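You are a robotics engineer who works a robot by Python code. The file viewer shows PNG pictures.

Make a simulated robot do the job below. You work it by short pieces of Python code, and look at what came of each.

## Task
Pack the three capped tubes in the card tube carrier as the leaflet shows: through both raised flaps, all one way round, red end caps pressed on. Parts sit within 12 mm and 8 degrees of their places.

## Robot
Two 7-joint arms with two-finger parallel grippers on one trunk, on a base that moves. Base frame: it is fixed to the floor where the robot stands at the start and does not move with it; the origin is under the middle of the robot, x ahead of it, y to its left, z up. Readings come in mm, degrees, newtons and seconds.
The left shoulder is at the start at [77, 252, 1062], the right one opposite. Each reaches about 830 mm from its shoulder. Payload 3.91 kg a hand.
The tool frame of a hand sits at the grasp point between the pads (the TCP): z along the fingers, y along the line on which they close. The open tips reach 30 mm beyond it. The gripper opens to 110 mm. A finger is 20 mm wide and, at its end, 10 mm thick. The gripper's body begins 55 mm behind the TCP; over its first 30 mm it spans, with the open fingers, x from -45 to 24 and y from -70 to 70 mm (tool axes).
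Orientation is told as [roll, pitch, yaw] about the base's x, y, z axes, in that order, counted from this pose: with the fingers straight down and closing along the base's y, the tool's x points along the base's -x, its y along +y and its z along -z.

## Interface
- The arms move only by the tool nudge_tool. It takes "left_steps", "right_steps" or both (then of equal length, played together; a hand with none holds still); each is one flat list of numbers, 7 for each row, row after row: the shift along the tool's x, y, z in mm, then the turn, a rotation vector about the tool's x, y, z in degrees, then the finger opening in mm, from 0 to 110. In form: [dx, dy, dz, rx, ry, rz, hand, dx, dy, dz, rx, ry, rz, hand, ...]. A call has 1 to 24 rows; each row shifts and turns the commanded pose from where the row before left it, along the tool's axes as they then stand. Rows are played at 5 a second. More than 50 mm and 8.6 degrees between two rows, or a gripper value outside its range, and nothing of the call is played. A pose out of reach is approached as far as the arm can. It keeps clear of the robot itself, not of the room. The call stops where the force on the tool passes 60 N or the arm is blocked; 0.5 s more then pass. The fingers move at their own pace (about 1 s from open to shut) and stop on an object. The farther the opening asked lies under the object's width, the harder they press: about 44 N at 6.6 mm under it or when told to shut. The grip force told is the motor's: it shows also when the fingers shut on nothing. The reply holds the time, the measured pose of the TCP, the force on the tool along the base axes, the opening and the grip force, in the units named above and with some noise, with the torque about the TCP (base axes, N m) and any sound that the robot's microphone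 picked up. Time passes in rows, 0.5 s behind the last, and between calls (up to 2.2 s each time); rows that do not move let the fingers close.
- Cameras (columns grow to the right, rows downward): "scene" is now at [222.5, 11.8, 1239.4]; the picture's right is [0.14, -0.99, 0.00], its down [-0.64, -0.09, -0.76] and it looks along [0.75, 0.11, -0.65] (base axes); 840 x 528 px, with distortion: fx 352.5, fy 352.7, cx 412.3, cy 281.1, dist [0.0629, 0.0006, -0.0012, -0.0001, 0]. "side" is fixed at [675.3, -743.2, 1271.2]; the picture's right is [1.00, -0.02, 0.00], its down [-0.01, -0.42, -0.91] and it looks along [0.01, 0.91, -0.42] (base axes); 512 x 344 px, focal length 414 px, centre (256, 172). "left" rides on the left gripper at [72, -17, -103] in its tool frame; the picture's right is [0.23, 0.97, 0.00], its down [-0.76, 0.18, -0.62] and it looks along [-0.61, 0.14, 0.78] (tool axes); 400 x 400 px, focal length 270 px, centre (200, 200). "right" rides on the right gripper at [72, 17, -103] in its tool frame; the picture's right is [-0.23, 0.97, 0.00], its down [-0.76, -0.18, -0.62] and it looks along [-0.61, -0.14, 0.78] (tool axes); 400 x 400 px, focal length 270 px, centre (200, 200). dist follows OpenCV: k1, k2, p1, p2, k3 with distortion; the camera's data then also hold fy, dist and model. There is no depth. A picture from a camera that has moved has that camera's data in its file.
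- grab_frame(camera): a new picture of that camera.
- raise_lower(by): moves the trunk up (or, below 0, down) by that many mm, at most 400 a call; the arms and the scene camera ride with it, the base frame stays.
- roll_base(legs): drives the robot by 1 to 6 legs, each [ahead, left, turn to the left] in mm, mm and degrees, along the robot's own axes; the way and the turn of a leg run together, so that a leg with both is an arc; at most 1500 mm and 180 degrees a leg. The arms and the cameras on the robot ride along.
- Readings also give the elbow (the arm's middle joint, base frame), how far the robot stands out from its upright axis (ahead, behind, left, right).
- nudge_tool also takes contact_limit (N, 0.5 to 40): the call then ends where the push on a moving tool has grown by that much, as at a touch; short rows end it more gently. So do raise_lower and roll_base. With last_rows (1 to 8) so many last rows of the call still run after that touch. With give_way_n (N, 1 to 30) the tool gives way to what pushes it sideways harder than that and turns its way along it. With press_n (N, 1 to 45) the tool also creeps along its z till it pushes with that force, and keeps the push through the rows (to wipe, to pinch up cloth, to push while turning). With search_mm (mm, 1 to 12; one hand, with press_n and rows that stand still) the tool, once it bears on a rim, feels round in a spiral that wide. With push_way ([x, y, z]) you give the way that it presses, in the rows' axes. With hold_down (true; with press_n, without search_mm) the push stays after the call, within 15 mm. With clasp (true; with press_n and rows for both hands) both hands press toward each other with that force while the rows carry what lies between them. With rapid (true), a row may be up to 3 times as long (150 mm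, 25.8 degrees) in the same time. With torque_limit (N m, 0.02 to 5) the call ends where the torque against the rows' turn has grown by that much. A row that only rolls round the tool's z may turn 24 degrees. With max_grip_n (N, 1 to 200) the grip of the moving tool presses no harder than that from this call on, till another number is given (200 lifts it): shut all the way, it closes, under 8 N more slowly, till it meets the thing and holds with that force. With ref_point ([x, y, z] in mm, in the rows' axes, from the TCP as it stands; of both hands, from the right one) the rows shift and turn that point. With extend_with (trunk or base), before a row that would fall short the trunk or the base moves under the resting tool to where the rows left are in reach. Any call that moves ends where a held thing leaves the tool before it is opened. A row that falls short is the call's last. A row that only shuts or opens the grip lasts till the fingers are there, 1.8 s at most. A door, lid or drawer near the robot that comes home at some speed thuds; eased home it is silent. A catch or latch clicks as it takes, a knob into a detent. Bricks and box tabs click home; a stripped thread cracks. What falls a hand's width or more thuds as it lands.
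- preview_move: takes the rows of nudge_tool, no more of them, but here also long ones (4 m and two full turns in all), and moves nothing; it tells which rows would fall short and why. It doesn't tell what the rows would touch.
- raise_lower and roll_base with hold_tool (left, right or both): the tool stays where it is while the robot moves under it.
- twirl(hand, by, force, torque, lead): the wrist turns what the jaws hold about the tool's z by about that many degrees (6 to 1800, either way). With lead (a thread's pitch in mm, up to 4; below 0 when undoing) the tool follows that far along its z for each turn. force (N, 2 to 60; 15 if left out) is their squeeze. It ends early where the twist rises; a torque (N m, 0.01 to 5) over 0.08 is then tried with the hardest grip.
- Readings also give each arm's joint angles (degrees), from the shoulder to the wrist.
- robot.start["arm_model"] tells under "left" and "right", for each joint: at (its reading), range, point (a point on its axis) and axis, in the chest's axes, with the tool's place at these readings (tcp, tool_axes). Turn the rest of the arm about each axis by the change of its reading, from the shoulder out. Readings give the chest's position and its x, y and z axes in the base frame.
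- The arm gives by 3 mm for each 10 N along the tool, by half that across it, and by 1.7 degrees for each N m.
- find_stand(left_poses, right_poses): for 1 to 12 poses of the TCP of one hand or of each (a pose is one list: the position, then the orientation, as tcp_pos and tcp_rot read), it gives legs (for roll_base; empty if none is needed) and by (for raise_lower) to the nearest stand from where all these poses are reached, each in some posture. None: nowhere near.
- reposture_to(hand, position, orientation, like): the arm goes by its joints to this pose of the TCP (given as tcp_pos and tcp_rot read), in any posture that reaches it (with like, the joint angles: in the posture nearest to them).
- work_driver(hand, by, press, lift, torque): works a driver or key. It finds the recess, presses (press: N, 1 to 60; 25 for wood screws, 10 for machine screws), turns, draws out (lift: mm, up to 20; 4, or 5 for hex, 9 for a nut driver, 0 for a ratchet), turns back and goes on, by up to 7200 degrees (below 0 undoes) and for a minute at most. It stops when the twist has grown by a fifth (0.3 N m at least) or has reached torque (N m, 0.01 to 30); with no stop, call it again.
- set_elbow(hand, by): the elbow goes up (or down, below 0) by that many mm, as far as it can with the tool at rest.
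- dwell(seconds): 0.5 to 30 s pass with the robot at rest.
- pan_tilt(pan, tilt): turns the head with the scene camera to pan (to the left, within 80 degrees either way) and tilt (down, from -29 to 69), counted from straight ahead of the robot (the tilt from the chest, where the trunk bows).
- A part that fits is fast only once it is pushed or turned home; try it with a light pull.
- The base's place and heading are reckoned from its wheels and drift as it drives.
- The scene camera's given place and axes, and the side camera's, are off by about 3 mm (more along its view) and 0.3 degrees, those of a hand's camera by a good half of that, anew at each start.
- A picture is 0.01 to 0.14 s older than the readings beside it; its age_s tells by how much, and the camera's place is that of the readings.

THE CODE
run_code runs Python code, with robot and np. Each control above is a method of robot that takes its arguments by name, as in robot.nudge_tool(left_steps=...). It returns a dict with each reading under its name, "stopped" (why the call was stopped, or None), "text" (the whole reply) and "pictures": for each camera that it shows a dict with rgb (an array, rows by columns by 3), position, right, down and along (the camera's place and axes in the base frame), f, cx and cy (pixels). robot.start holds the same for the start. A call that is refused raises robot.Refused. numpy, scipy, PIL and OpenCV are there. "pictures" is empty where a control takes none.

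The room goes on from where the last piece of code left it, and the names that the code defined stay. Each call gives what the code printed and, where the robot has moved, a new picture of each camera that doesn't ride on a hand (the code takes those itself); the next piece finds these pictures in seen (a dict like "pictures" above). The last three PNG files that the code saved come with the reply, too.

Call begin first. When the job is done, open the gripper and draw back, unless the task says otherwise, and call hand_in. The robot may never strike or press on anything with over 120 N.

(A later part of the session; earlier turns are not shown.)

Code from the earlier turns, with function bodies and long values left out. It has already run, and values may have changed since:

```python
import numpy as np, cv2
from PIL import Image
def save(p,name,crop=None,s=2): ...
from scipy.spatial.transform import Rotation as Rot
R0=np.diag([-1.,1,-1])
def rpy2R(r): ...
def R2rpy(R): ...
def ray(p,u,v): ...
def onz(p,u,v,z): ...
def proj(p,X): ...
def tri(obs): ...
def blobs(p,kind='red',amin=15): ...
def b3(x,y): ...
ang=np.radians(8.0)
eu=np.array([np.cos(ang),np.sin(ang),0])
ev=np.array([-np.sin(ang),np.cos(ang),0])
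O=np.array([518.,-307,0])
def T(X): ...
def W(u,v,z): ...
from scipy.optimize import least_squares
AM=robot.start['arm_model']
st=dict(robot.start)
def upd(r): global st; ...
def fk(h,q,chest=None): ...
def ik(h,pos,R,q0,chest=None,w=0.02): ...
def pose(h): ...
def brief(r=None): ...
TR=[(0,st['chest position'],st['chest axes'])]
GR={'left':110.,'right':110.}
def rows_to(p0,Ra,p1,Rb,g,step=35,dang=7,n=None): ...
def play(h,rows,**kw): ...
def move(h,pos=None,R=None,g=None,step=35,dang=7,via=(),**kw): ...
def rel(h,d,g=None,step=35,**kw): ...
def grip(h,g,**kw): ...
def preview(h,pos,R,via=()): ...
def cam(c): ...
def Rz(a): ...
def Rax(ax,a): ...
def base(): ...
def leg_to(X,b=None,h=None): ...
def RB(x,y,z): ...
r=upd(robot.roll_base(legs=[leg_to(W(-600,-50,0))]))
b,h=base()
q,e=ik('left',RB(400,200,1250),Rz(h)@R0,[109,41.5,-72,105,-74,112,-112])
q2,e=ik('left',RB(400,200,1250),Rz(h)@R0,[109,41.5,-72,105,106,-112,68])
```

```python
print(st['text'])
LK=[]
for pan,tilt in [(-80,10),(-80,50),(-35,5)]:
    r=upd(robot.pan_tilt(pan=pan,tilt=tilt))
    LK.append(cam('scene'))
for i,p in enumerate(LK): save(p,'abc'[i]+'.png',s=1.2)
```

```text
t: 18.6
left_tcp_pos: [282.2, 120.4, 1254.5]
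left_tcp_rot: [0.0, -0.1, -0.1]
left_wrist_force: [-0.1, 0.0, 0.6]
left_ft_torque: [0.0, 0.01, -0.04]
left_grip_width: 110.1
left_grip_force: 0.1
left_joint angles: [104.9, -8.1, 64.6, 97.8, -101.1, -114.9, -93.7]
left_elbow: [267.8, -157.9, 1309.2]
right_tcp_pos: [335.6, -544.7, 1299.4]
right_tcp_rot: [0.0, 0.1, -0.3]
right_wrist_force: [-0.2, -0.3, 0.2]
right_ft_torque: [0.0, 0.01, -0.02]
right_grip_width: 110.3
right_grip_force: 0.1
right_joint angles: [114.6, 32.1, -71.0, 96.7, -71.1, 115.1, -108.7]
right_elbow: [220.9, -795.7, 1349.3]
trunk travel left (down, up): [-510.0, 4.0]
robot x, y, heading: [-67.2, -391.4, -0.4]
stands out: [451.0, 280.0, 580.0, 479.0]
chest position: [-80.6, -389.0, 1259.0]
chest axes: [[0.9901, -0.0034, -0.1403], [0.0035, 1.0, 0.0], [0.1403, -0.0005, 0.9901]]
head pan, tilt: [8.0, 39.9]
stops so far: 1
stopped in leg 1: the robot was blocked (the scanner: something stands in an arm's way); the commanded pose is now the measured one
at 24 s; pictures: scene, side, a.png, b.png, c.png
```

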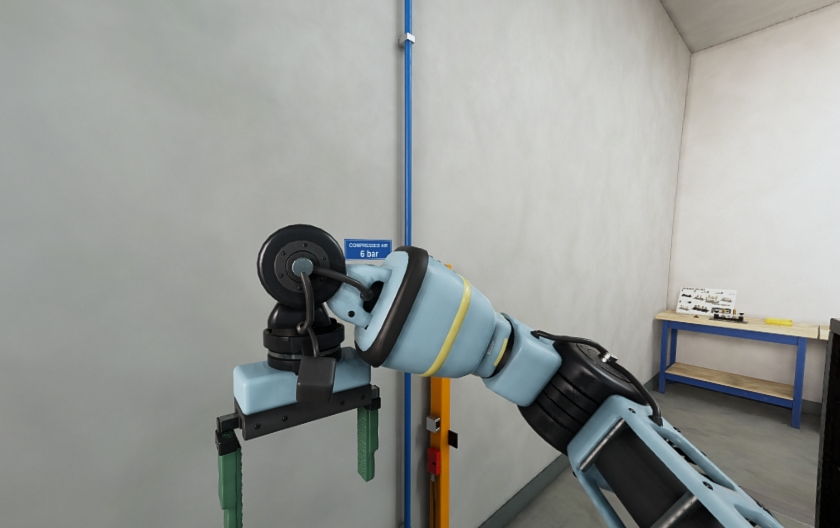

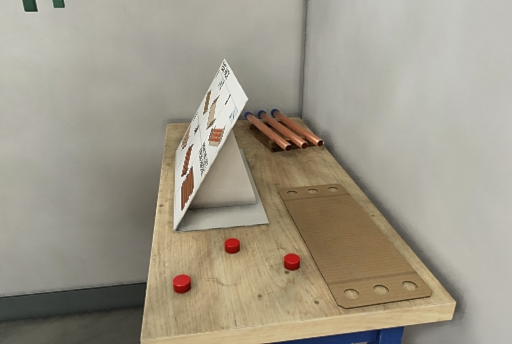

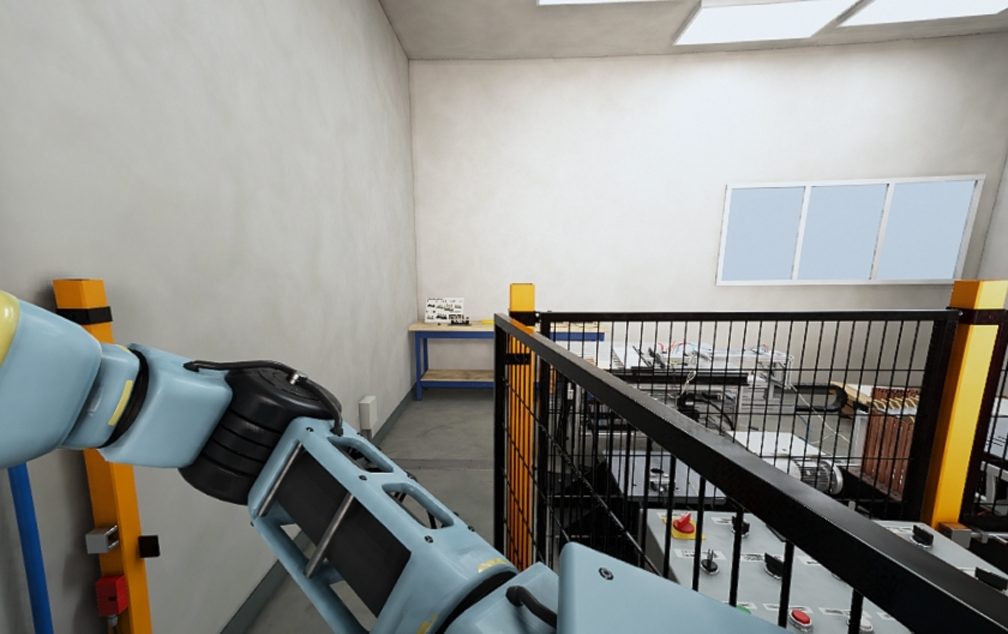

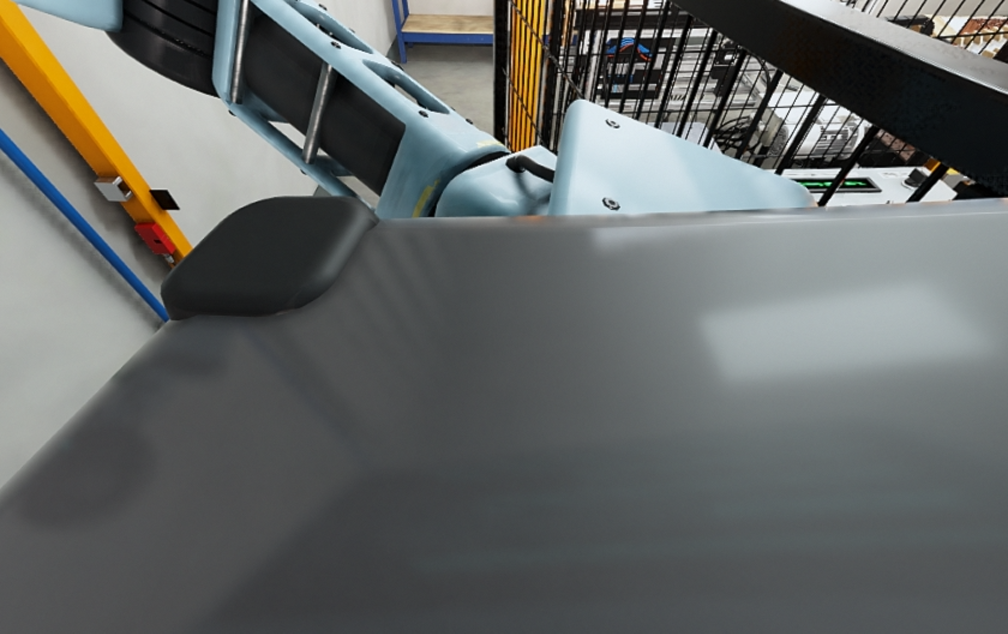

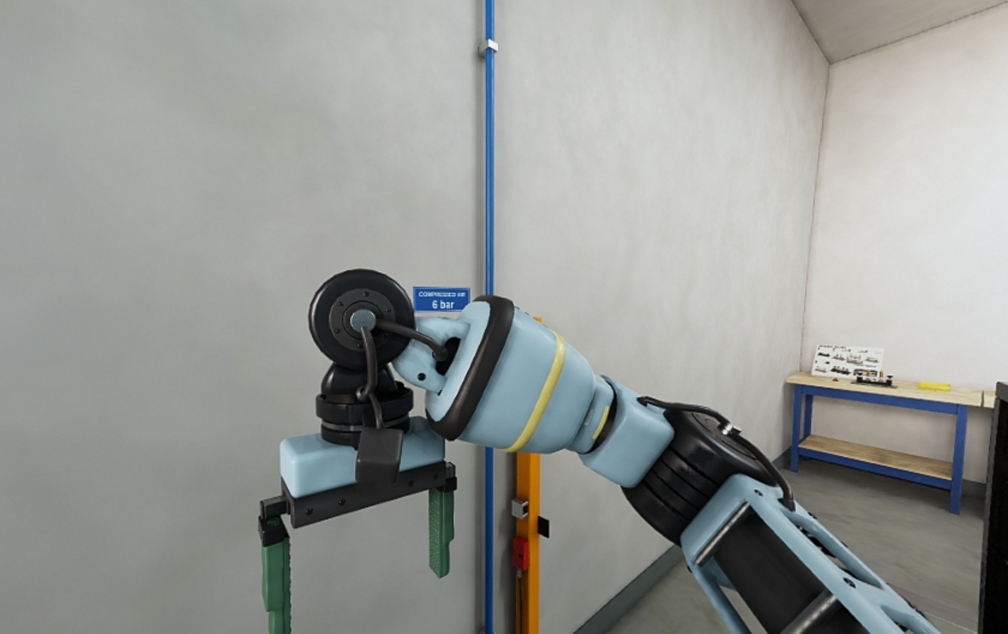

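```python
G1=LK[0]
r=upd(robot.roll_base(legs=[[100,0,0],[60,150,0]]));brief()
r=upd(robot.pan_tilt(pan=-80,tilt=12));G2=cam('scene');save(G2,'a.png',s=1.5);save(G1,'b.png',s=1.5)
print(G1['position'],G2['position'])
```

```text
t 26.9 stopped None base [93.9, -238.8, 0.1]
  left pos [441.7, 269.2, 1253.9] T [   4.6  581.2 1253.9] rot [0.0, -0.1, 0.0] F [-0.6, 0.4, 0.7] w 110.1 0.0 q [ 105   -8   65   98 -101 -115  -94] elb [ -46.   311.  1309.8]
  right pos [496.3, -395.0, 1300.5] T [ -33.7  -84.1 1300.5] rot [0.0, 0.1, -0.2] F [0.6, -0.8, 0.8] w 110.3 0.0 q [ 115   32  -71   97  -71  115 -109] elb [-182.1 -317.7 1348.4]
[ -36.4 -480.2 1497.2] [ 124.2 -331.4 1494.2]
at 28 s; pictures: scene, side, a.png, b.png
```

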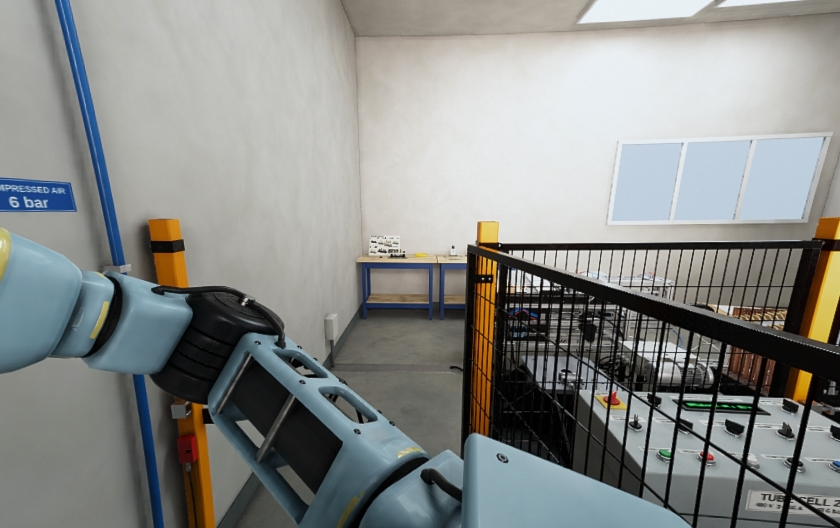

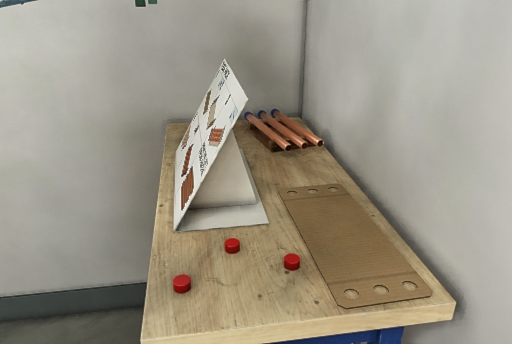

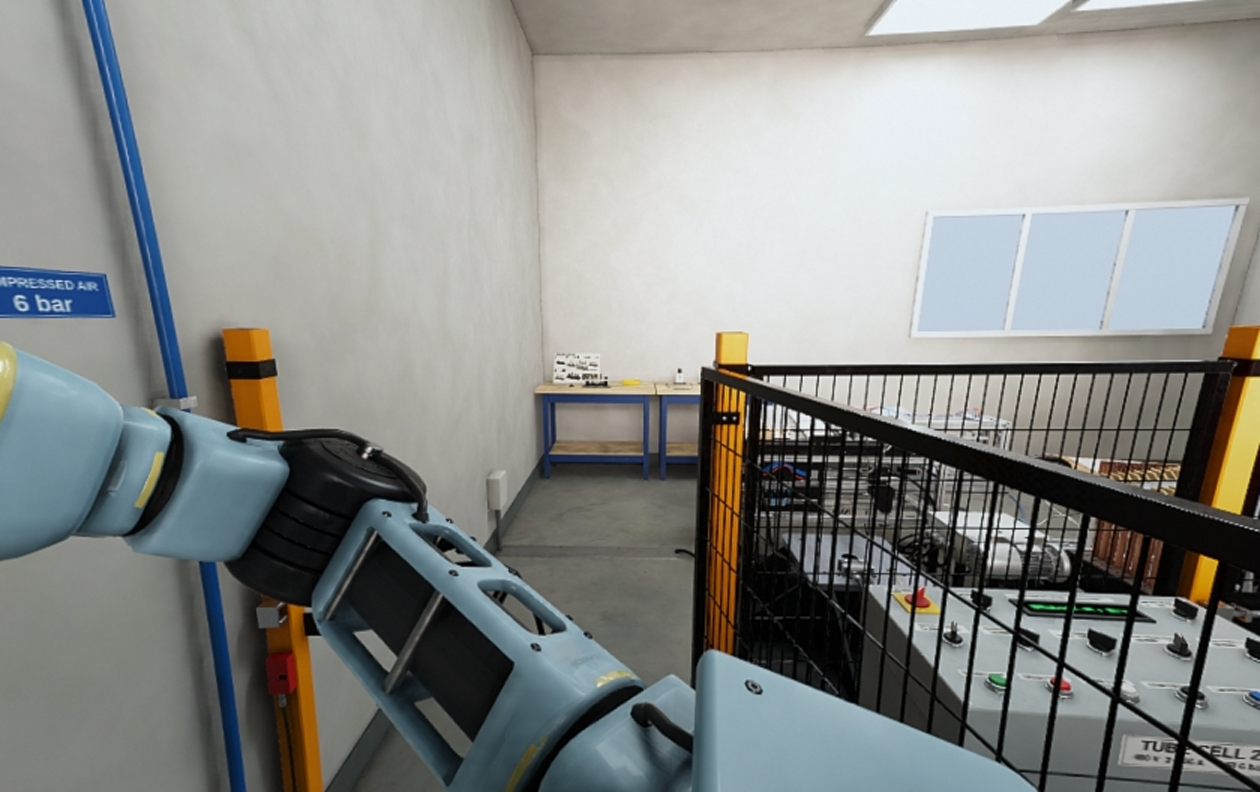

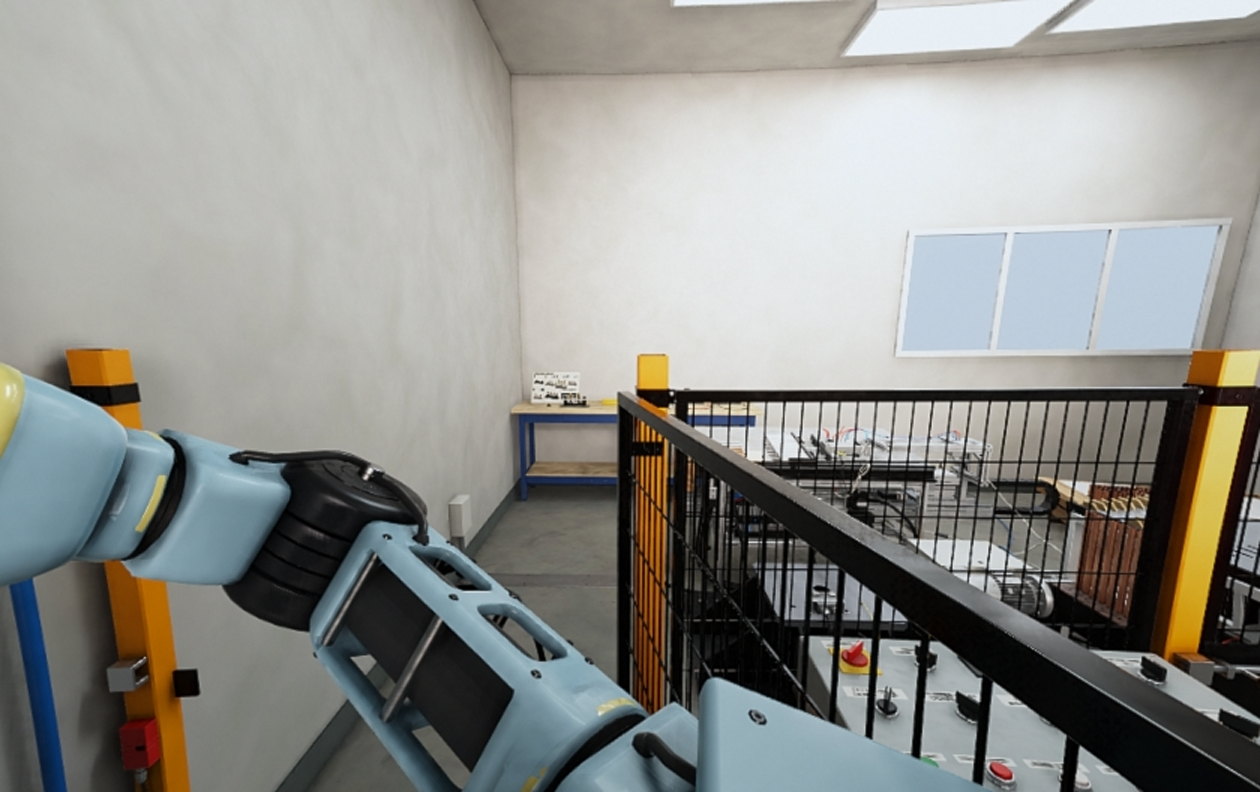

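```python
X,e=tri([(G2,703/1.5,368/1.5),(G1,619/1.5,392/1.5)]);print('hinge',T(X),e)
X2,e=tri([(G2,732/1.5,332/1.5),(G1,652/1.5,355/1.5)]);print('post',T(X2),e)
for z in (1380,1400):
  print(z,[T(onz(G2,x/1.5,y/1.5,z)) for x,y in [(703,368),(1000,452),(1258,528)]],[T(onz(G1,x/1.5,y/1.5,z)) for x,y in [(619,392),(960,598),(1258,782)]])
print(T(base()[0]))
```

```text
hinge [ -538.9 -1136.   1370.9] [1.5 1.5]
post [ -604.1 -1169.4  1444.4] [0.9 0.9]
1380 [array([ -526.6, -1036.6,  1380. ]), array([-684.6, -401.9, 1380. ]), array([-711.6, -255.8, 1380. ])] [array([ -540.9, -1073. ,  1380. ]), array([-714.5, -319.8, 1380. ]), array([-732.6, -230.6, 1380. ])]
1400 [array([-503.3, -849.7, 1400. ]), array([-633.6, -326.2, 1400. ]), array([-655.9, -205.6, 1400. ])] [array([-546.4, -906. , 1400. ]), array([-690.3, -281.4, 1400. ]), array([-705.4, -207.4, 1400. ])]
[-410.4  126.6    0. ]
at 28 s; pictures: none, as the robot has not moved
```

```python
def Ry(a): return Rax([0,1,0],a)
def Rx(a): return Rax([1,0,0],a)
CH0=(np.array([57.3,0,1072.4]),Ry(32.25)); CH1=(np.array([37,0,1171.]),Ry(24.2))
def chain(h,poses,q0,ch):
    q=np.array(q0,float)
    for n,p,R in poses:
        q,e=ik(h,np.array(p,float),R,q,ch);print('  ',n,q.round(),round(e,1),'elb',fk(h,q,ch)[2][3].round())
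LP=[('vert',(450,200,900),R0),('flap0',(455,195,823),Rx(-90)@R0),('flap90',(455,145,873),R0),('flap120',(455,120,866),Rx(30)@R0),('vert',(450,200,900),R0),('tube0',(480,490,853),Rz(90)@R0),('tube1',(480,160,853),Rz(90)@R0),('tube1t',(530,160,853),Ry(-20)@Rz(90)@R0),('rack',(700,400,860),Ry(-25)@Rz(90)@R0)]
for q0 in ([109,41,-72,105,-74,112,-112],[109,41,-72,105,106,-112,68]):
    print(q0);chain('left',LP,q0,CH1)
RP=[('vert',(450,-200,900),R0),('flap0',(455,-195,823),Rx(90)@R0),('flap90',(455,-145,873),R0),('flap120',(455,-120,866),Rx(-30)@R0),('vert',(450,-200,900),R0),('v+90',(480,-100,853),Rz(90)@R0),('cap',(480,-180,860),Rx(65)@Rz(90)@R0),('vert',(450,-200,900),R0),('v-90',(480,-100,853),Rz(-90)@R0)]
chain('right',RP,st['right_joint angles'],CH1)
print((Rx(-90)@R0)[:,2],(Rx(65)@Rz(90)@R0).T)
```

```text
[109, 41, -72, 105, -74, 112, -112]
   vert [  96.   46.  -81.  113. -103.   92. -114.] 0.0 elb [ 298.  469. 1089.]
   flap0 [  36.    5.   18.   82.  -90.  107. -169.] 27.2 elb [153. 287. 845.]
   flap90 [  70.   28.  -52.  108. -125.  112. -120.] 0.0 elb [288. 385. 964.]
   flap120 [ 100.   17.  -95.   95. -110.  112. -101.] 0.0 elb [ 372.  318. 1078.]
   vert [  97.   46.  -81.  113. -103.   91. -114.] 0.0 elb [ 299.  469. 1090.]
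   tube0 [ 90.  70. -79.  88. -98.  78. -72.] 0.0 elb [ 186.  555. 1110.]
   tube1 [  92.   36.  -82.  102. -108.   89.  -26.] 0.0 elb [ 322.  425. 1059.]
   tube1t [  91.   37.  -83.  104. -128.   80.  -21.] 0.0 elb [ 317.  430. 1056.]
   rack [  94.   39.  -73.   54. -111.   59.  -75.] 0.0 elb [ 317.  440. 1074.]
[109, 41, -72, 105, 106, -112, 68]
   vert [ 96.  46. -81. 113.  77. -92.  66.] 0.0 elb [ 298.  469. 1089.]
   flap0 [ 39.  33. -22.  76. 127. -80.  -9.] 0.0 elb [157. 421. 893.]
   flap90 [  70.   28.  -52.  108.   55. -112.   60.] 0.0 elb [288. 385. 964.]
   flap120 [ 100.   17.  -95.   95.   70. -112.   79.] 0.0 elb [ 372.  318. 1078.]
   vert [ 97.  46. -81. 113.  77. -91.  66.] 0.0 elb [ 299.  469. 1091.]
   tube0 [ 90.  70. -79.  88.  82. -78. 108.] 0.0 elb [ 186.  555. 1110.]
   tube1 [ 92.  36. -82. 102.  72. -89. 154.] 0.0 elb [ 322.  425. 1060.]
   tube1t [ 91.  37. -83. 104.  52. -80. 159.] 0.0 elb [ 317.  430. 1056.]
   rack [ 94.  39. -73.  54.  69. -59. 105.] 0.0 elb [ 317.  440. 1074.]
   vert [  98.   46.  -83.  113. -102.   90. -114.] 0.0 elb [ 300. -470. 1095.]
   flap0 [  36.    4.   18.   82.  -90.  107. -169.] 27.2 elb [ 153. -287.  845.]
   flap90 [  70.   28.  -52.  108. -125.  112. -120.] 0.0 elb [ 288. -385.  964.]
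   flap120 [ 100.   17.  -95.   95. -110.  112. -101.] 0.0 elb [ 372. -318. 1078.]
   vert [  97.   46.  -81.  113. -103.   91. -114.] 0.0 elb [ 299. -469. 1090.]
   v+90 [ 138.    9. -144.  109.  -95.   36. -169.] 45.9 elb [ 369. -285. 1274.]
   cap [ 121.   44. -144.   92. -158.  -44. -136.] 0.0 elb [ 310. -468. 1170.]
   vert [ 144.   29. -144.  113.  -75.   47. -115.] 0.0 elb [ 327. -397. 1293.]
   v-90 [ 137.    8. -144.   98.  -64.   41.  -24.] 0.0 elb [ 371. -281. 1268.]
[ 0. -1. -0.] [[-0.  -0.4 -0.9]
 [-1.   0.   0. ]
 [ 0.   0.9 -0.4]]
at 28 s; pictures: none, as the robot has not moved
```

```python
def repo(h,pos,R,like=None):
    kw={} if like is None else dict(like=[float(x) for x in like])
    try:
        r=upd(robot.reposture_to(hand=h,position=[float(x) for x in pos],orientation=[float(x) for x in R2rpy(R)],**kw));return r
    except robot.Refused as e: print('REFUSED',e)
r=upd(robot.pan_tilt(pan=0,tilt=45))
b,h=base()
for hd,y in (('left',230),('right',-230)):
    q,e=ik(hd,RB(400,y,1230),Rz(h)@R0,[109,41.5,-72,105,106,-112,68]);print(q,e)
    repo(hd,RB(400,y,1230),Rz(h)@R0,q);brief()
```

```text
[ 106.9   46.8  -72.3  107.6  103.8 -110.9   64.5] 0.0010210592974677793
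REFUSED it found no way there; nothing moved
t 30.4 stopped None base [94.0, -238.8, 0.1]
  left pos [441.9, 269.6, 1253.8] T [   4.9  581.6 1253.8] rot [0.0, -0.1, 0.0] F [-0.3, -0.5, 0.3] w 110.1 0.0 q [ 105   -8   65   98 -101 -115  -94] elb [ -46.   311.  1309.8]
  right pos [496.5, -394.6, 1300.5] T [ -33.5  -83.8 1300.5] rot [0.0, 0.1, -0.2] F [1.3, -0.7, 0.1] w 110.3 0.0 q [ 115   32  -71   97  -71  115 -109] elb [-182.1 -317.7 1348.4]
[ 106.9   46.3  -72.4  107.3  103.7 -110.8   64.3] 0.00097931251338602
t 36.9 stopped None base [94.0, -238.8, 0.1]
  left pos [442.0, 269.5, 1253.8] T [   5.   581.5 1253.8] rot [0.0, 0.0, 0.0] F [-0.5, 0.7, 0.5] w 110.1 0.0 q [ 105   -8   65   98 -101 -115  -94] elb [ -46.   311.  1309.8]
  right pos [493.8, -468.5, 1230.3] T [ -46.4 -156.6 1230.3] rot [0.3, -0.1, 0.0] F [-1.2, 0.3, -0.3] w 110.3 0.1 q [ 106   46  -72  107  104 -111   64] elb [-226.8 -376.7 1304.5]
at 37 s; pictures: scene, side
```

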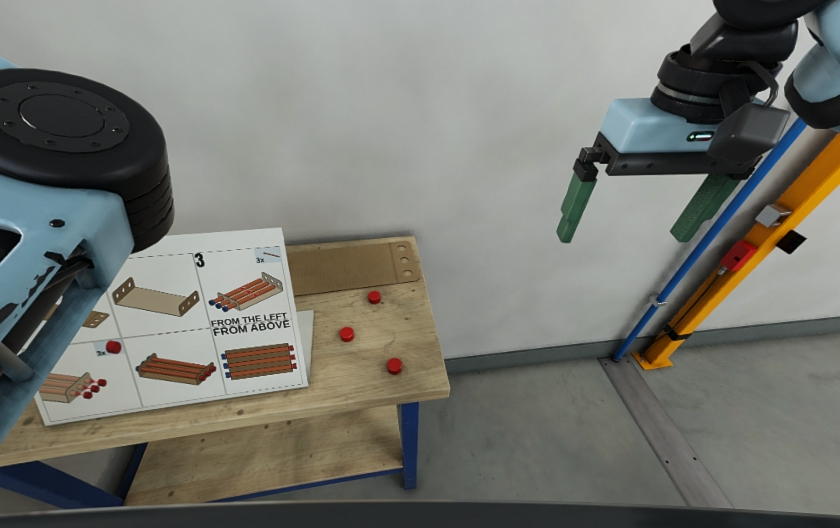

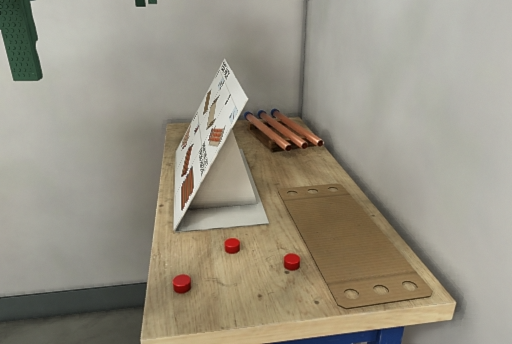

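```python
qa=np.array(st['left_joint angles']);qb=np.array([106.9,46.8,-72.3,107.6,103.8,-110.9,64.5])
mids=[qa,np.array([100,5,35,85,-60,-60,-60]),np.array([95,15,0,75,0,-50,0]),np.array([100,30,-35,85,55,-70,35]),qb]
for a,b_ in zip(mids[:-1],mids[1:]):
    for s in (0,.5):
        q=a+(b_-a)*s;p,R,pts=fk('left',q);print(q.round(),T(p),R[:,2].round(2),'elb',T(pts[3]),'wr',T(pts[5]))
```

```text
[ 105.   -8.   65.   98. -101. -115.  -94.] [   4.5  582.3 1254. ] [ 0.  0. -1.] elb [ -46.9  308.9 1309.8] wr [   4.1  582.1 1444.1]
[102.  -2.  50.  91. -80. -87. -77.] [  68.1  692.2 1369. ] [ 0.2  0.7 -0.7] elb [ -40.8  342.3 1302.7] wr [   5.6  572.7 1502.9]
[100   5  35  85 -60 -60 -60] [ 118.   708.4 1537. ] [ 0.4  0.9 -0. ] elb [ -38.1  374.5 1294.2] wr [  18.7  546.5 1544.2]
[ 98.  10.  18.  80. -30. -55. -30.] [ 192.6  591.6 1622.9] [0.7 0.7 0.3] elb [ -37.8  395.2 1283.9] wr [  44.  487. 1567.]
[ 95  15   0  75   0 -50   0] [ 257.9  446.4 1626.5] [0.9 0.2 0.4] elb [ -38.8  415.  1271.2] wr [  83.2  426.  1554.6]
[ 98.  22. -18.  80.  28. -60.  18.] [ 237.6  332.9 1607.8] [ 1.  -0.1  0.2] elb [ -45.5  449.2 1284. ] wr [  58.9  382.9 1566.8]
[100.  30. -35.  85.  55. -70.  35.] [ 210.2  243.8 1514.5] [ 0.9 -0.4 -0.2] elb [ -56.2  483.5 1293. ] wr [  52.2  344.5 1546.3]
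[103.  38. -54.  96.  79. -90.  50.] [ 131.1  227.3 1359.7] [ 0.6 -0.3 -0.7] elb [ -73.8  522.7 1301.9] wr [  30.1  308.7 1498.6]
at 37 s; pictures: none, as the robot has not moved
```

```python
for q in mids[1:]:
    p,R,_=fk('left',q);r=repo('left',p,R,q)
    print(st['left_joint angles'],st['stopped'])
    if r is None or r['stopped']: break
brief()
```

```text
[143.9, -14.2, 98.2, 85.2, -108.8, -10.4, -69.0] None
REFUSED it found no way there; nothing moved
[143.9, -14.2, 98.2, 85.2, -108.8, -10.4, -69.0] None
t 40.3 stopped None base [93.9, -238.7, 0.1]
  left pos [535.3, 411.0, 1537.2] T [ 117.1  708.6 1537.2] rot [87.0, -44.9, -21.5] F [-0.1, 0.6, 0.1] w 110.1 0.0 q [ 144  -14   98   85 -109  -10  -69] elb [-138.2  290.5 1484.6]
  right pos [493.8, -468.6, 1230.0] T [ -46.5 -156.7 1230. ] rot [0.3, -0.1, 0.0] F [-0.3, 0.4, -0.2] w 110.3 0.1 q [ 108   46  -72  108  104 -111   65] elb [-223.4 -377.9 1301.4]
at 40 s; pictures: scene, side
```

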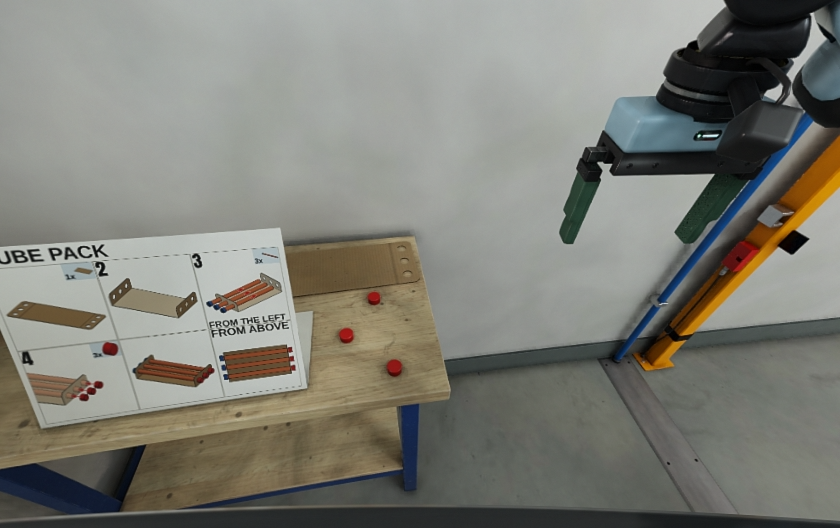

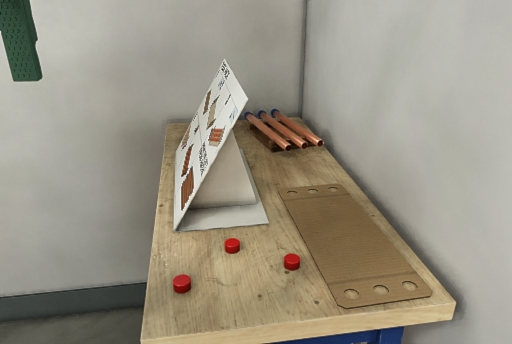

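```python
for q in [qb,mids[3],np.array([103,38,-54,96,79,-90,50]),np.array([100,50,-70,90,20,-30,30])]:
    p,R,_=fk('left',q);print(T(p));r=repo('left',p,R,q)
    if r is not None: break
brief()
```

```text
[  20.   298.6 1221.7]
t 46.7 stopped None base [94.0, -238.7, 0.1]
  left pos [496.1, -8.9, 1222.6] T [  19.8  298.2 1222.6] rot [0.0, 0.6, 0.2] F [0.2, 0.3, -0.3] w 110.1 0.1 q [ 104   46  -70  107  102 -112   64] elb [ -93.7  559.6 1292.8]
  right pos [493.8, -468.5, 1230.0] T [ -46.4 -156.6 1230. ] rot [0.3, -0.1, 0.0] F [-1.0, 0.8, 0.0] w 110.3 0.0 q [ 106   46  -72  107  104 -111   64] elb [-226.3 -378.2 1303.1]
at 47 s; pictures: scene, side
```

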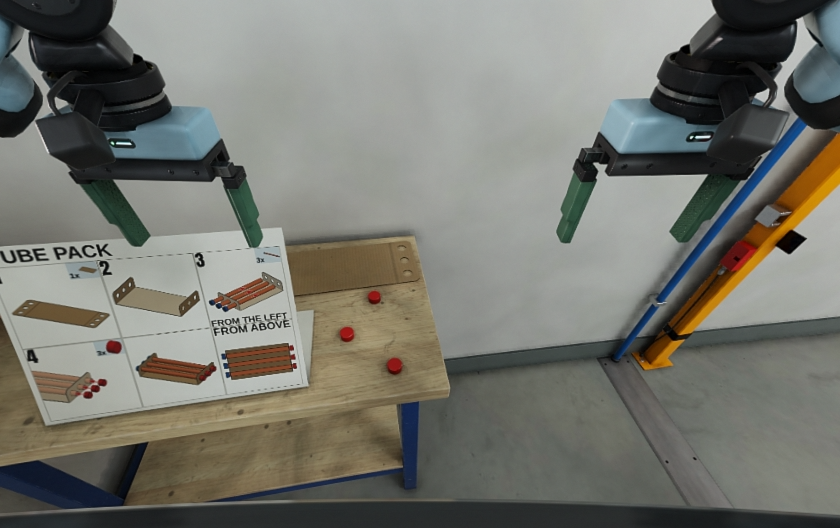

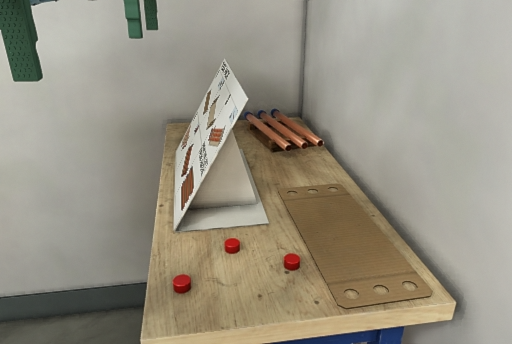

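```python
save(seen['scene'],'a.png',(0,220,320,440),4)
def drive(u,v): 
    r=upd(robot.roll_base(legs=[leg_to(W(u,v,0))]));print('base T',T(base()[0]),'head',base()[1]-np.degrees(ang),r['stopped']);return r
def turn_to(hT):
    r=upd(robot.roll_base(legs=[[0,0,float(hT+np.degrees(ang)-base()[1])]]));print('base T',T(base()[0]),'head',base()[1]-np.degrees(ang),r['stopped']);return r
for f in (lambda:drive(-345,-120),lambda:drive(-275,-310),lambda:turn_to(50)):
    r=f()
    if r['stopped']: break
brief()
```

```text
base T [-344.1 -113.1    0. ] head -8.0 None
base T [-281.  -305.1    0. ] head -8.1 None
base T [-284.  -302.7    0. ] head 48.9 None
t 55.2 stopped None base [278.9, -646.3, 56.9]
  left pos [310.5, -183.1, 1221.8] T [-188.2  151.6 1221.8] rot [0.0, 0.6, 56.9] F [-0.5, 0.3, 0.5] w 110.1 0.0 q [ 104   46  -70  107  102 -112   64] elb [-470.   197.8 1292.8]
  right pos [694.3, -436.1, 1229.3] T [ 156.6 -152.4 1229.3] rot [0.1, 0.0, 56.7] F [-0.1, -0.2, -0.7] w 110.3 0.1 q [ 106   46  -72  107  104 -111   64] elb [ 244.2 -426.9 1304.6]
at 55 s; pictures: scene, side, a.png
```

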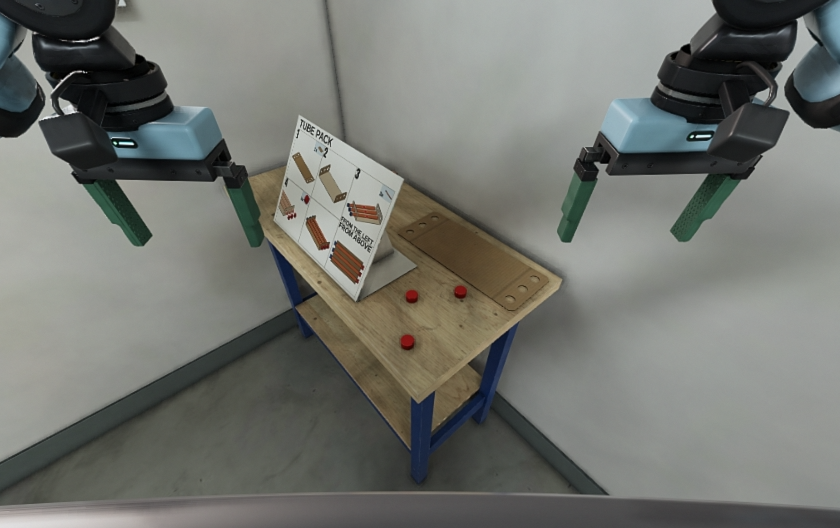

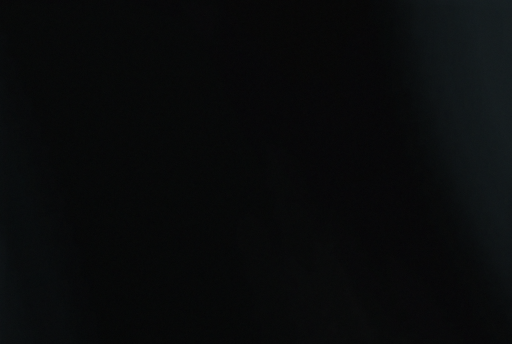

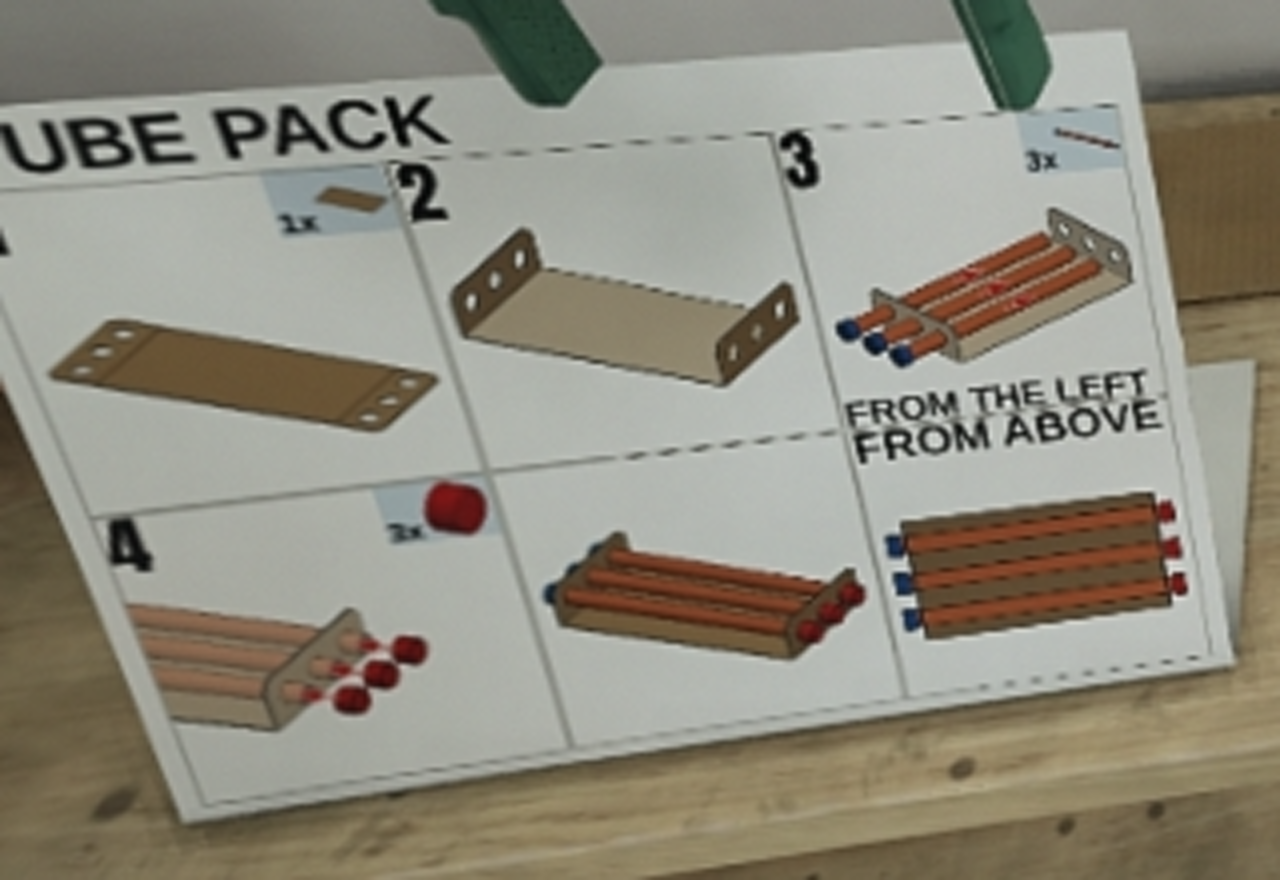

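```python
r=drive(-220,-280)
r=upd(robot.raise_lower(by=-85));brief()
r=upd(robot.pan_tilt(pan=-5,tilt=38))
S=cam('scene');print({a:b for a,b in S.items() if a!='rgb'})
for c,s in blobs(S,amin=60): print(c,T(onz(S,*c,828)))
```

```text
base T [-216.7 -281.3    0. ] head 48.7 None
t 58.4 stopped None base [342.7, -615.7, 56.7]
  left pos [369.3, -153.7, 1137.7] T [-125.9  172.5 1137.7] rot [0.1, 0.6, 56.9] F [0.0, 0.1, -0.1] w 110.1 0.1 q [ 117   49  -63  117  107 -115   73] elb [-386.6  258.6 1191.5]
  right pos [754.6, -407.3, 1145.8] T [ 220.3 -132.3 1145.8] rot [0.2, -0.3, 56.7] F [-0.5, -0.8, 0.1] w 110.3 0.2 q [ 118   48  -62  117  108 -115   74] elb [ 342.4 -377.2 1193.1]
{'position': array([ 452. , -464.3, 1352.4]), 'right': array([ 0.8, -0.6,  0. ]), 'down': array([-0.4, -0.5, -0.8]), 'along': array([ 0.5,  0.6, -0.6]), 'f': 352.5, 'cx': 412.3, 'cy': 281.1, 'fy': 352.7, 'dist': array([ 0.1,  0. , -0. , -0. ,  0. ]), 'model': 'radial', 'age_s': 0.052}
[432.5 359. ] [251.6 126.6 828. ]
[369.6 369.7] [153.8 193.1 828. ]
[362.8 440.6] [ 61.2 100.4 828. ]
at 59 s; pictures: scene, side
```

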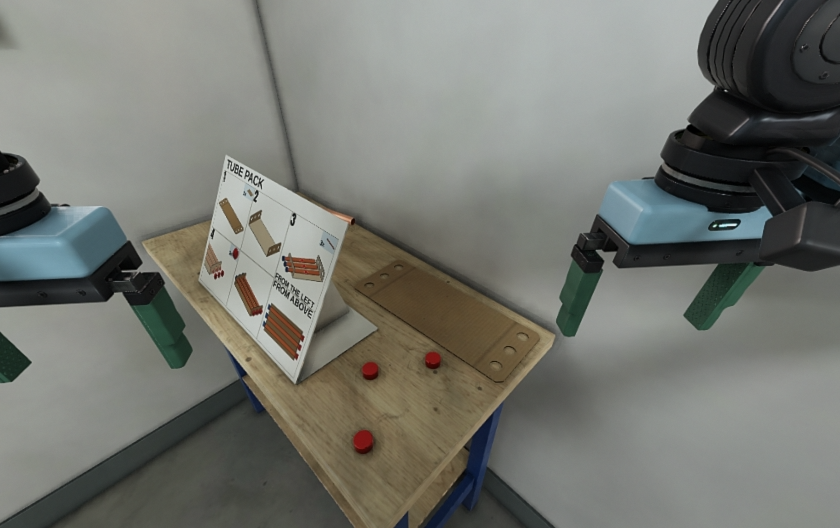

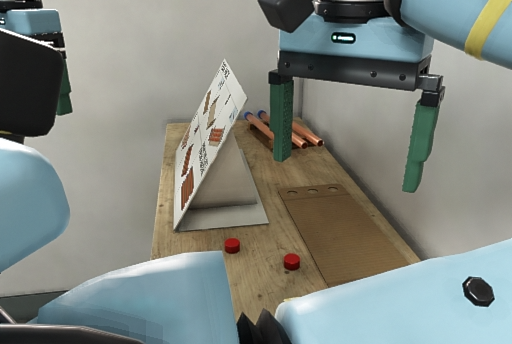

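```python
O=O+4*eu+9*ev
def RT(yaw): return Rz(np.degrees(ang)+yaw)@R0
r=move('right',W(260,-30,1000),RT(70));brief()
C1=cam('right');save(C1,'a.png')
```

```text
t 61.1 stopped None base [342.8, -615.6, 56.7]
  left pos [370.1, -153.8, 1137.2] T [-129.1  163.3 1137.2] rot [0.1, 0.6, 56.9] F [-0.4, -0.5, 0.6] w 110.1 0.1 q [ 117   49  -63  117  107 -115   73] elb [-390.6  249.6 1191.5]
  right pos [780.7, -290.2, 1001.7] T [ 258.5  -28.9 1001.7] rot [-0.4, 0.1, 78.5] F [0.8, 0.0, 0.2] w 110.3 0.0 q [112  39 -83  99  90 -96  39] elb [ 331.5 -325.8 1160.3]
at 61 s; pictures: scene, side, a.png
```

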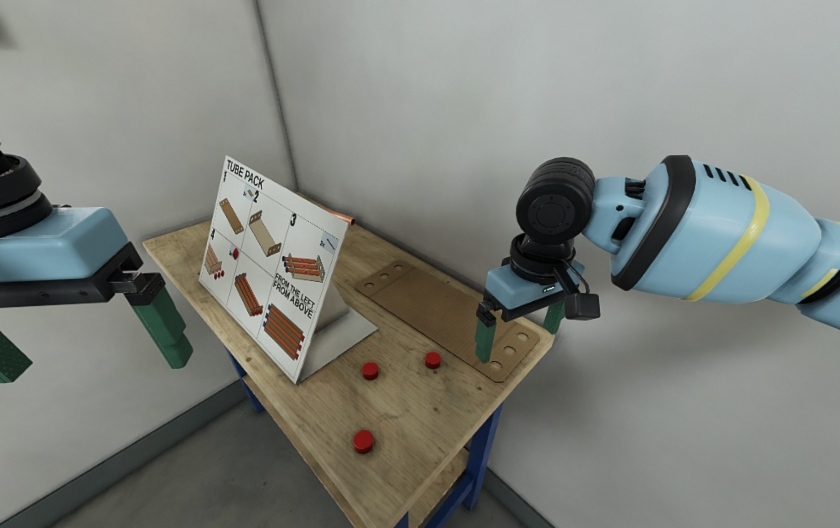

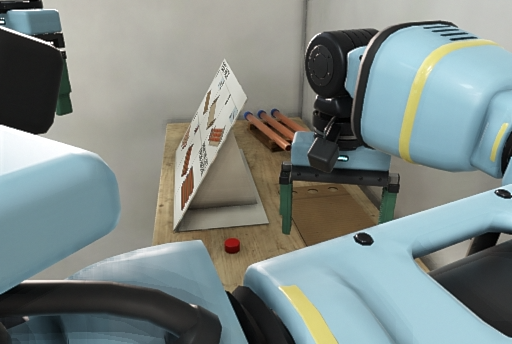

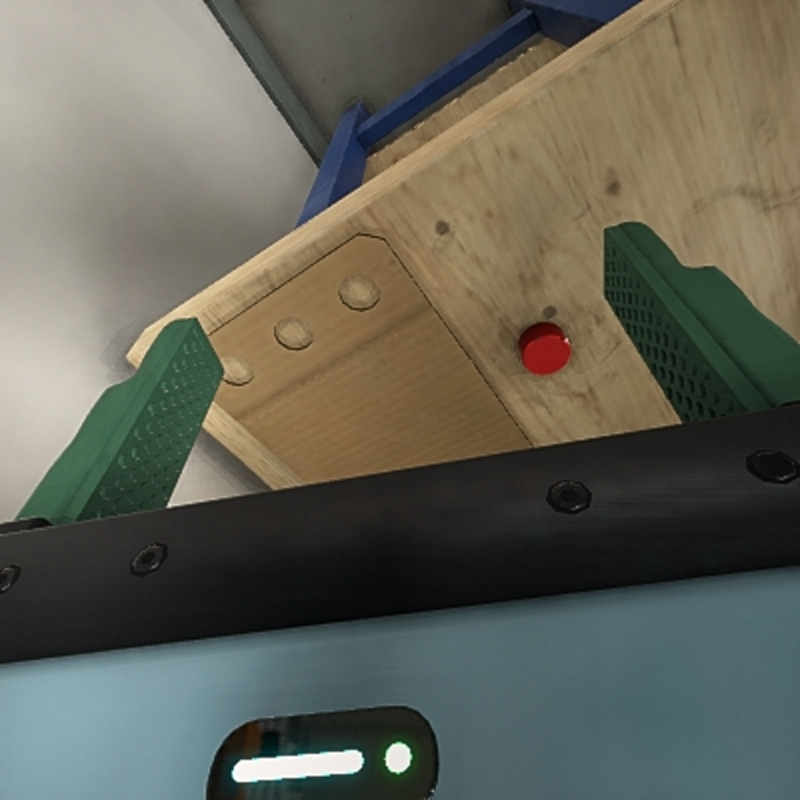

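```python
def ortho(p,org,ax,ay,xr,yr,s=3,grid=20,name=None):
    # image: x to the right, y up
    xs=np.arange(xr[0],xr[1],1/s);ys=np.arange(yr[1],yr[0],-1/s)
    X,Y=np.meshgrid(xs,ys);P=np.array(org)+X[...,None]*ax+Y[...,None]*ay
    uv=proj(p,P.reshape(-1,3)).reshape(X.shape+(2,)).astype(np.float32)-PIXOFF
    im=cv2.remap(p['rgb'],uv[...,0],uv[...,1],cv2.INTER_CUBIC)
    raw=im.copy()
    if grid:
        ov=im.copy()
        for x in np.arange(np.ceil(xr[0]/grid)*grid,xr[1],grid):
            c=int(round((x-xr[0])*s));cv2.line(ov,(c,0),(c,im.shape[0]),(0,255,255),1)
        for y in np.arange(np.ceil(yr[0]/grid)*grid,yr[1],grid):
            c=int(round((yr[1]-y)*s));cv2.line(ov,(0,c),(im.shape[1],c),(0,255,255),1)
        im=cv2.addWeighted(im,.75,ov,.25,0)
        for x in np.arange(np.ceil(xr[0]/grid)*grid,xr[1],grid): cv2.putText(im,'%d'%x,(int((x-xr[0])*s)+2,12),0,.4,(255,255,0),1)
        for y in np.arange(np.ceil(yr[0]/grid)*grid,yr[1],grid): cv2.putText(im,'%d'%y,(2,int((yr[1]-y)*s)-2),0,.4,(255,255,0),1)
    if name: Image.fromarray(im).save(name)
    return im if grid else raw
PIXOFF=0.0
def top(p,z,ur,vr,s=3,grid=20,name=None): return ortho(p,W(0,0,z),eu,ev,ur,vr,s,grid,name)
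r=move('right',W(355,50,910),RT(90));brief()
C2=cam('right');save(C2,'a.png')
top(C2,822,(260,500),(-30,130),4,name='b.png');top(C1,822,(260,500),(-30,130),4,name='c.png');
```

```text
t 62.7 stopped None base [342.8, -615.7, 56.7]
  left pos [370.5, -153.5, 1137.4] T [-128.7  163.5 1137.4] rot [0.1, 0.6, 56.9] F [0.6, 0.3, 0.0] w 110.1 0.2 q [ 117   49  -63  117  107 -115   73] elb [-390.6  249.6 1191.5]
  right pos [867.1, -198.6, 907.7] T [356.8  49.8 907.7] rot [0.1, -0.1, 97.5] F [-0.3, -0.3, -0.5] w 110.3 0.1 q [106  24 -87  59  84 -86  -6] elb [ 297.2 -254.4 1121.3]
at 63 s; pictures: scene, side, a.png, b.png, c.png
```

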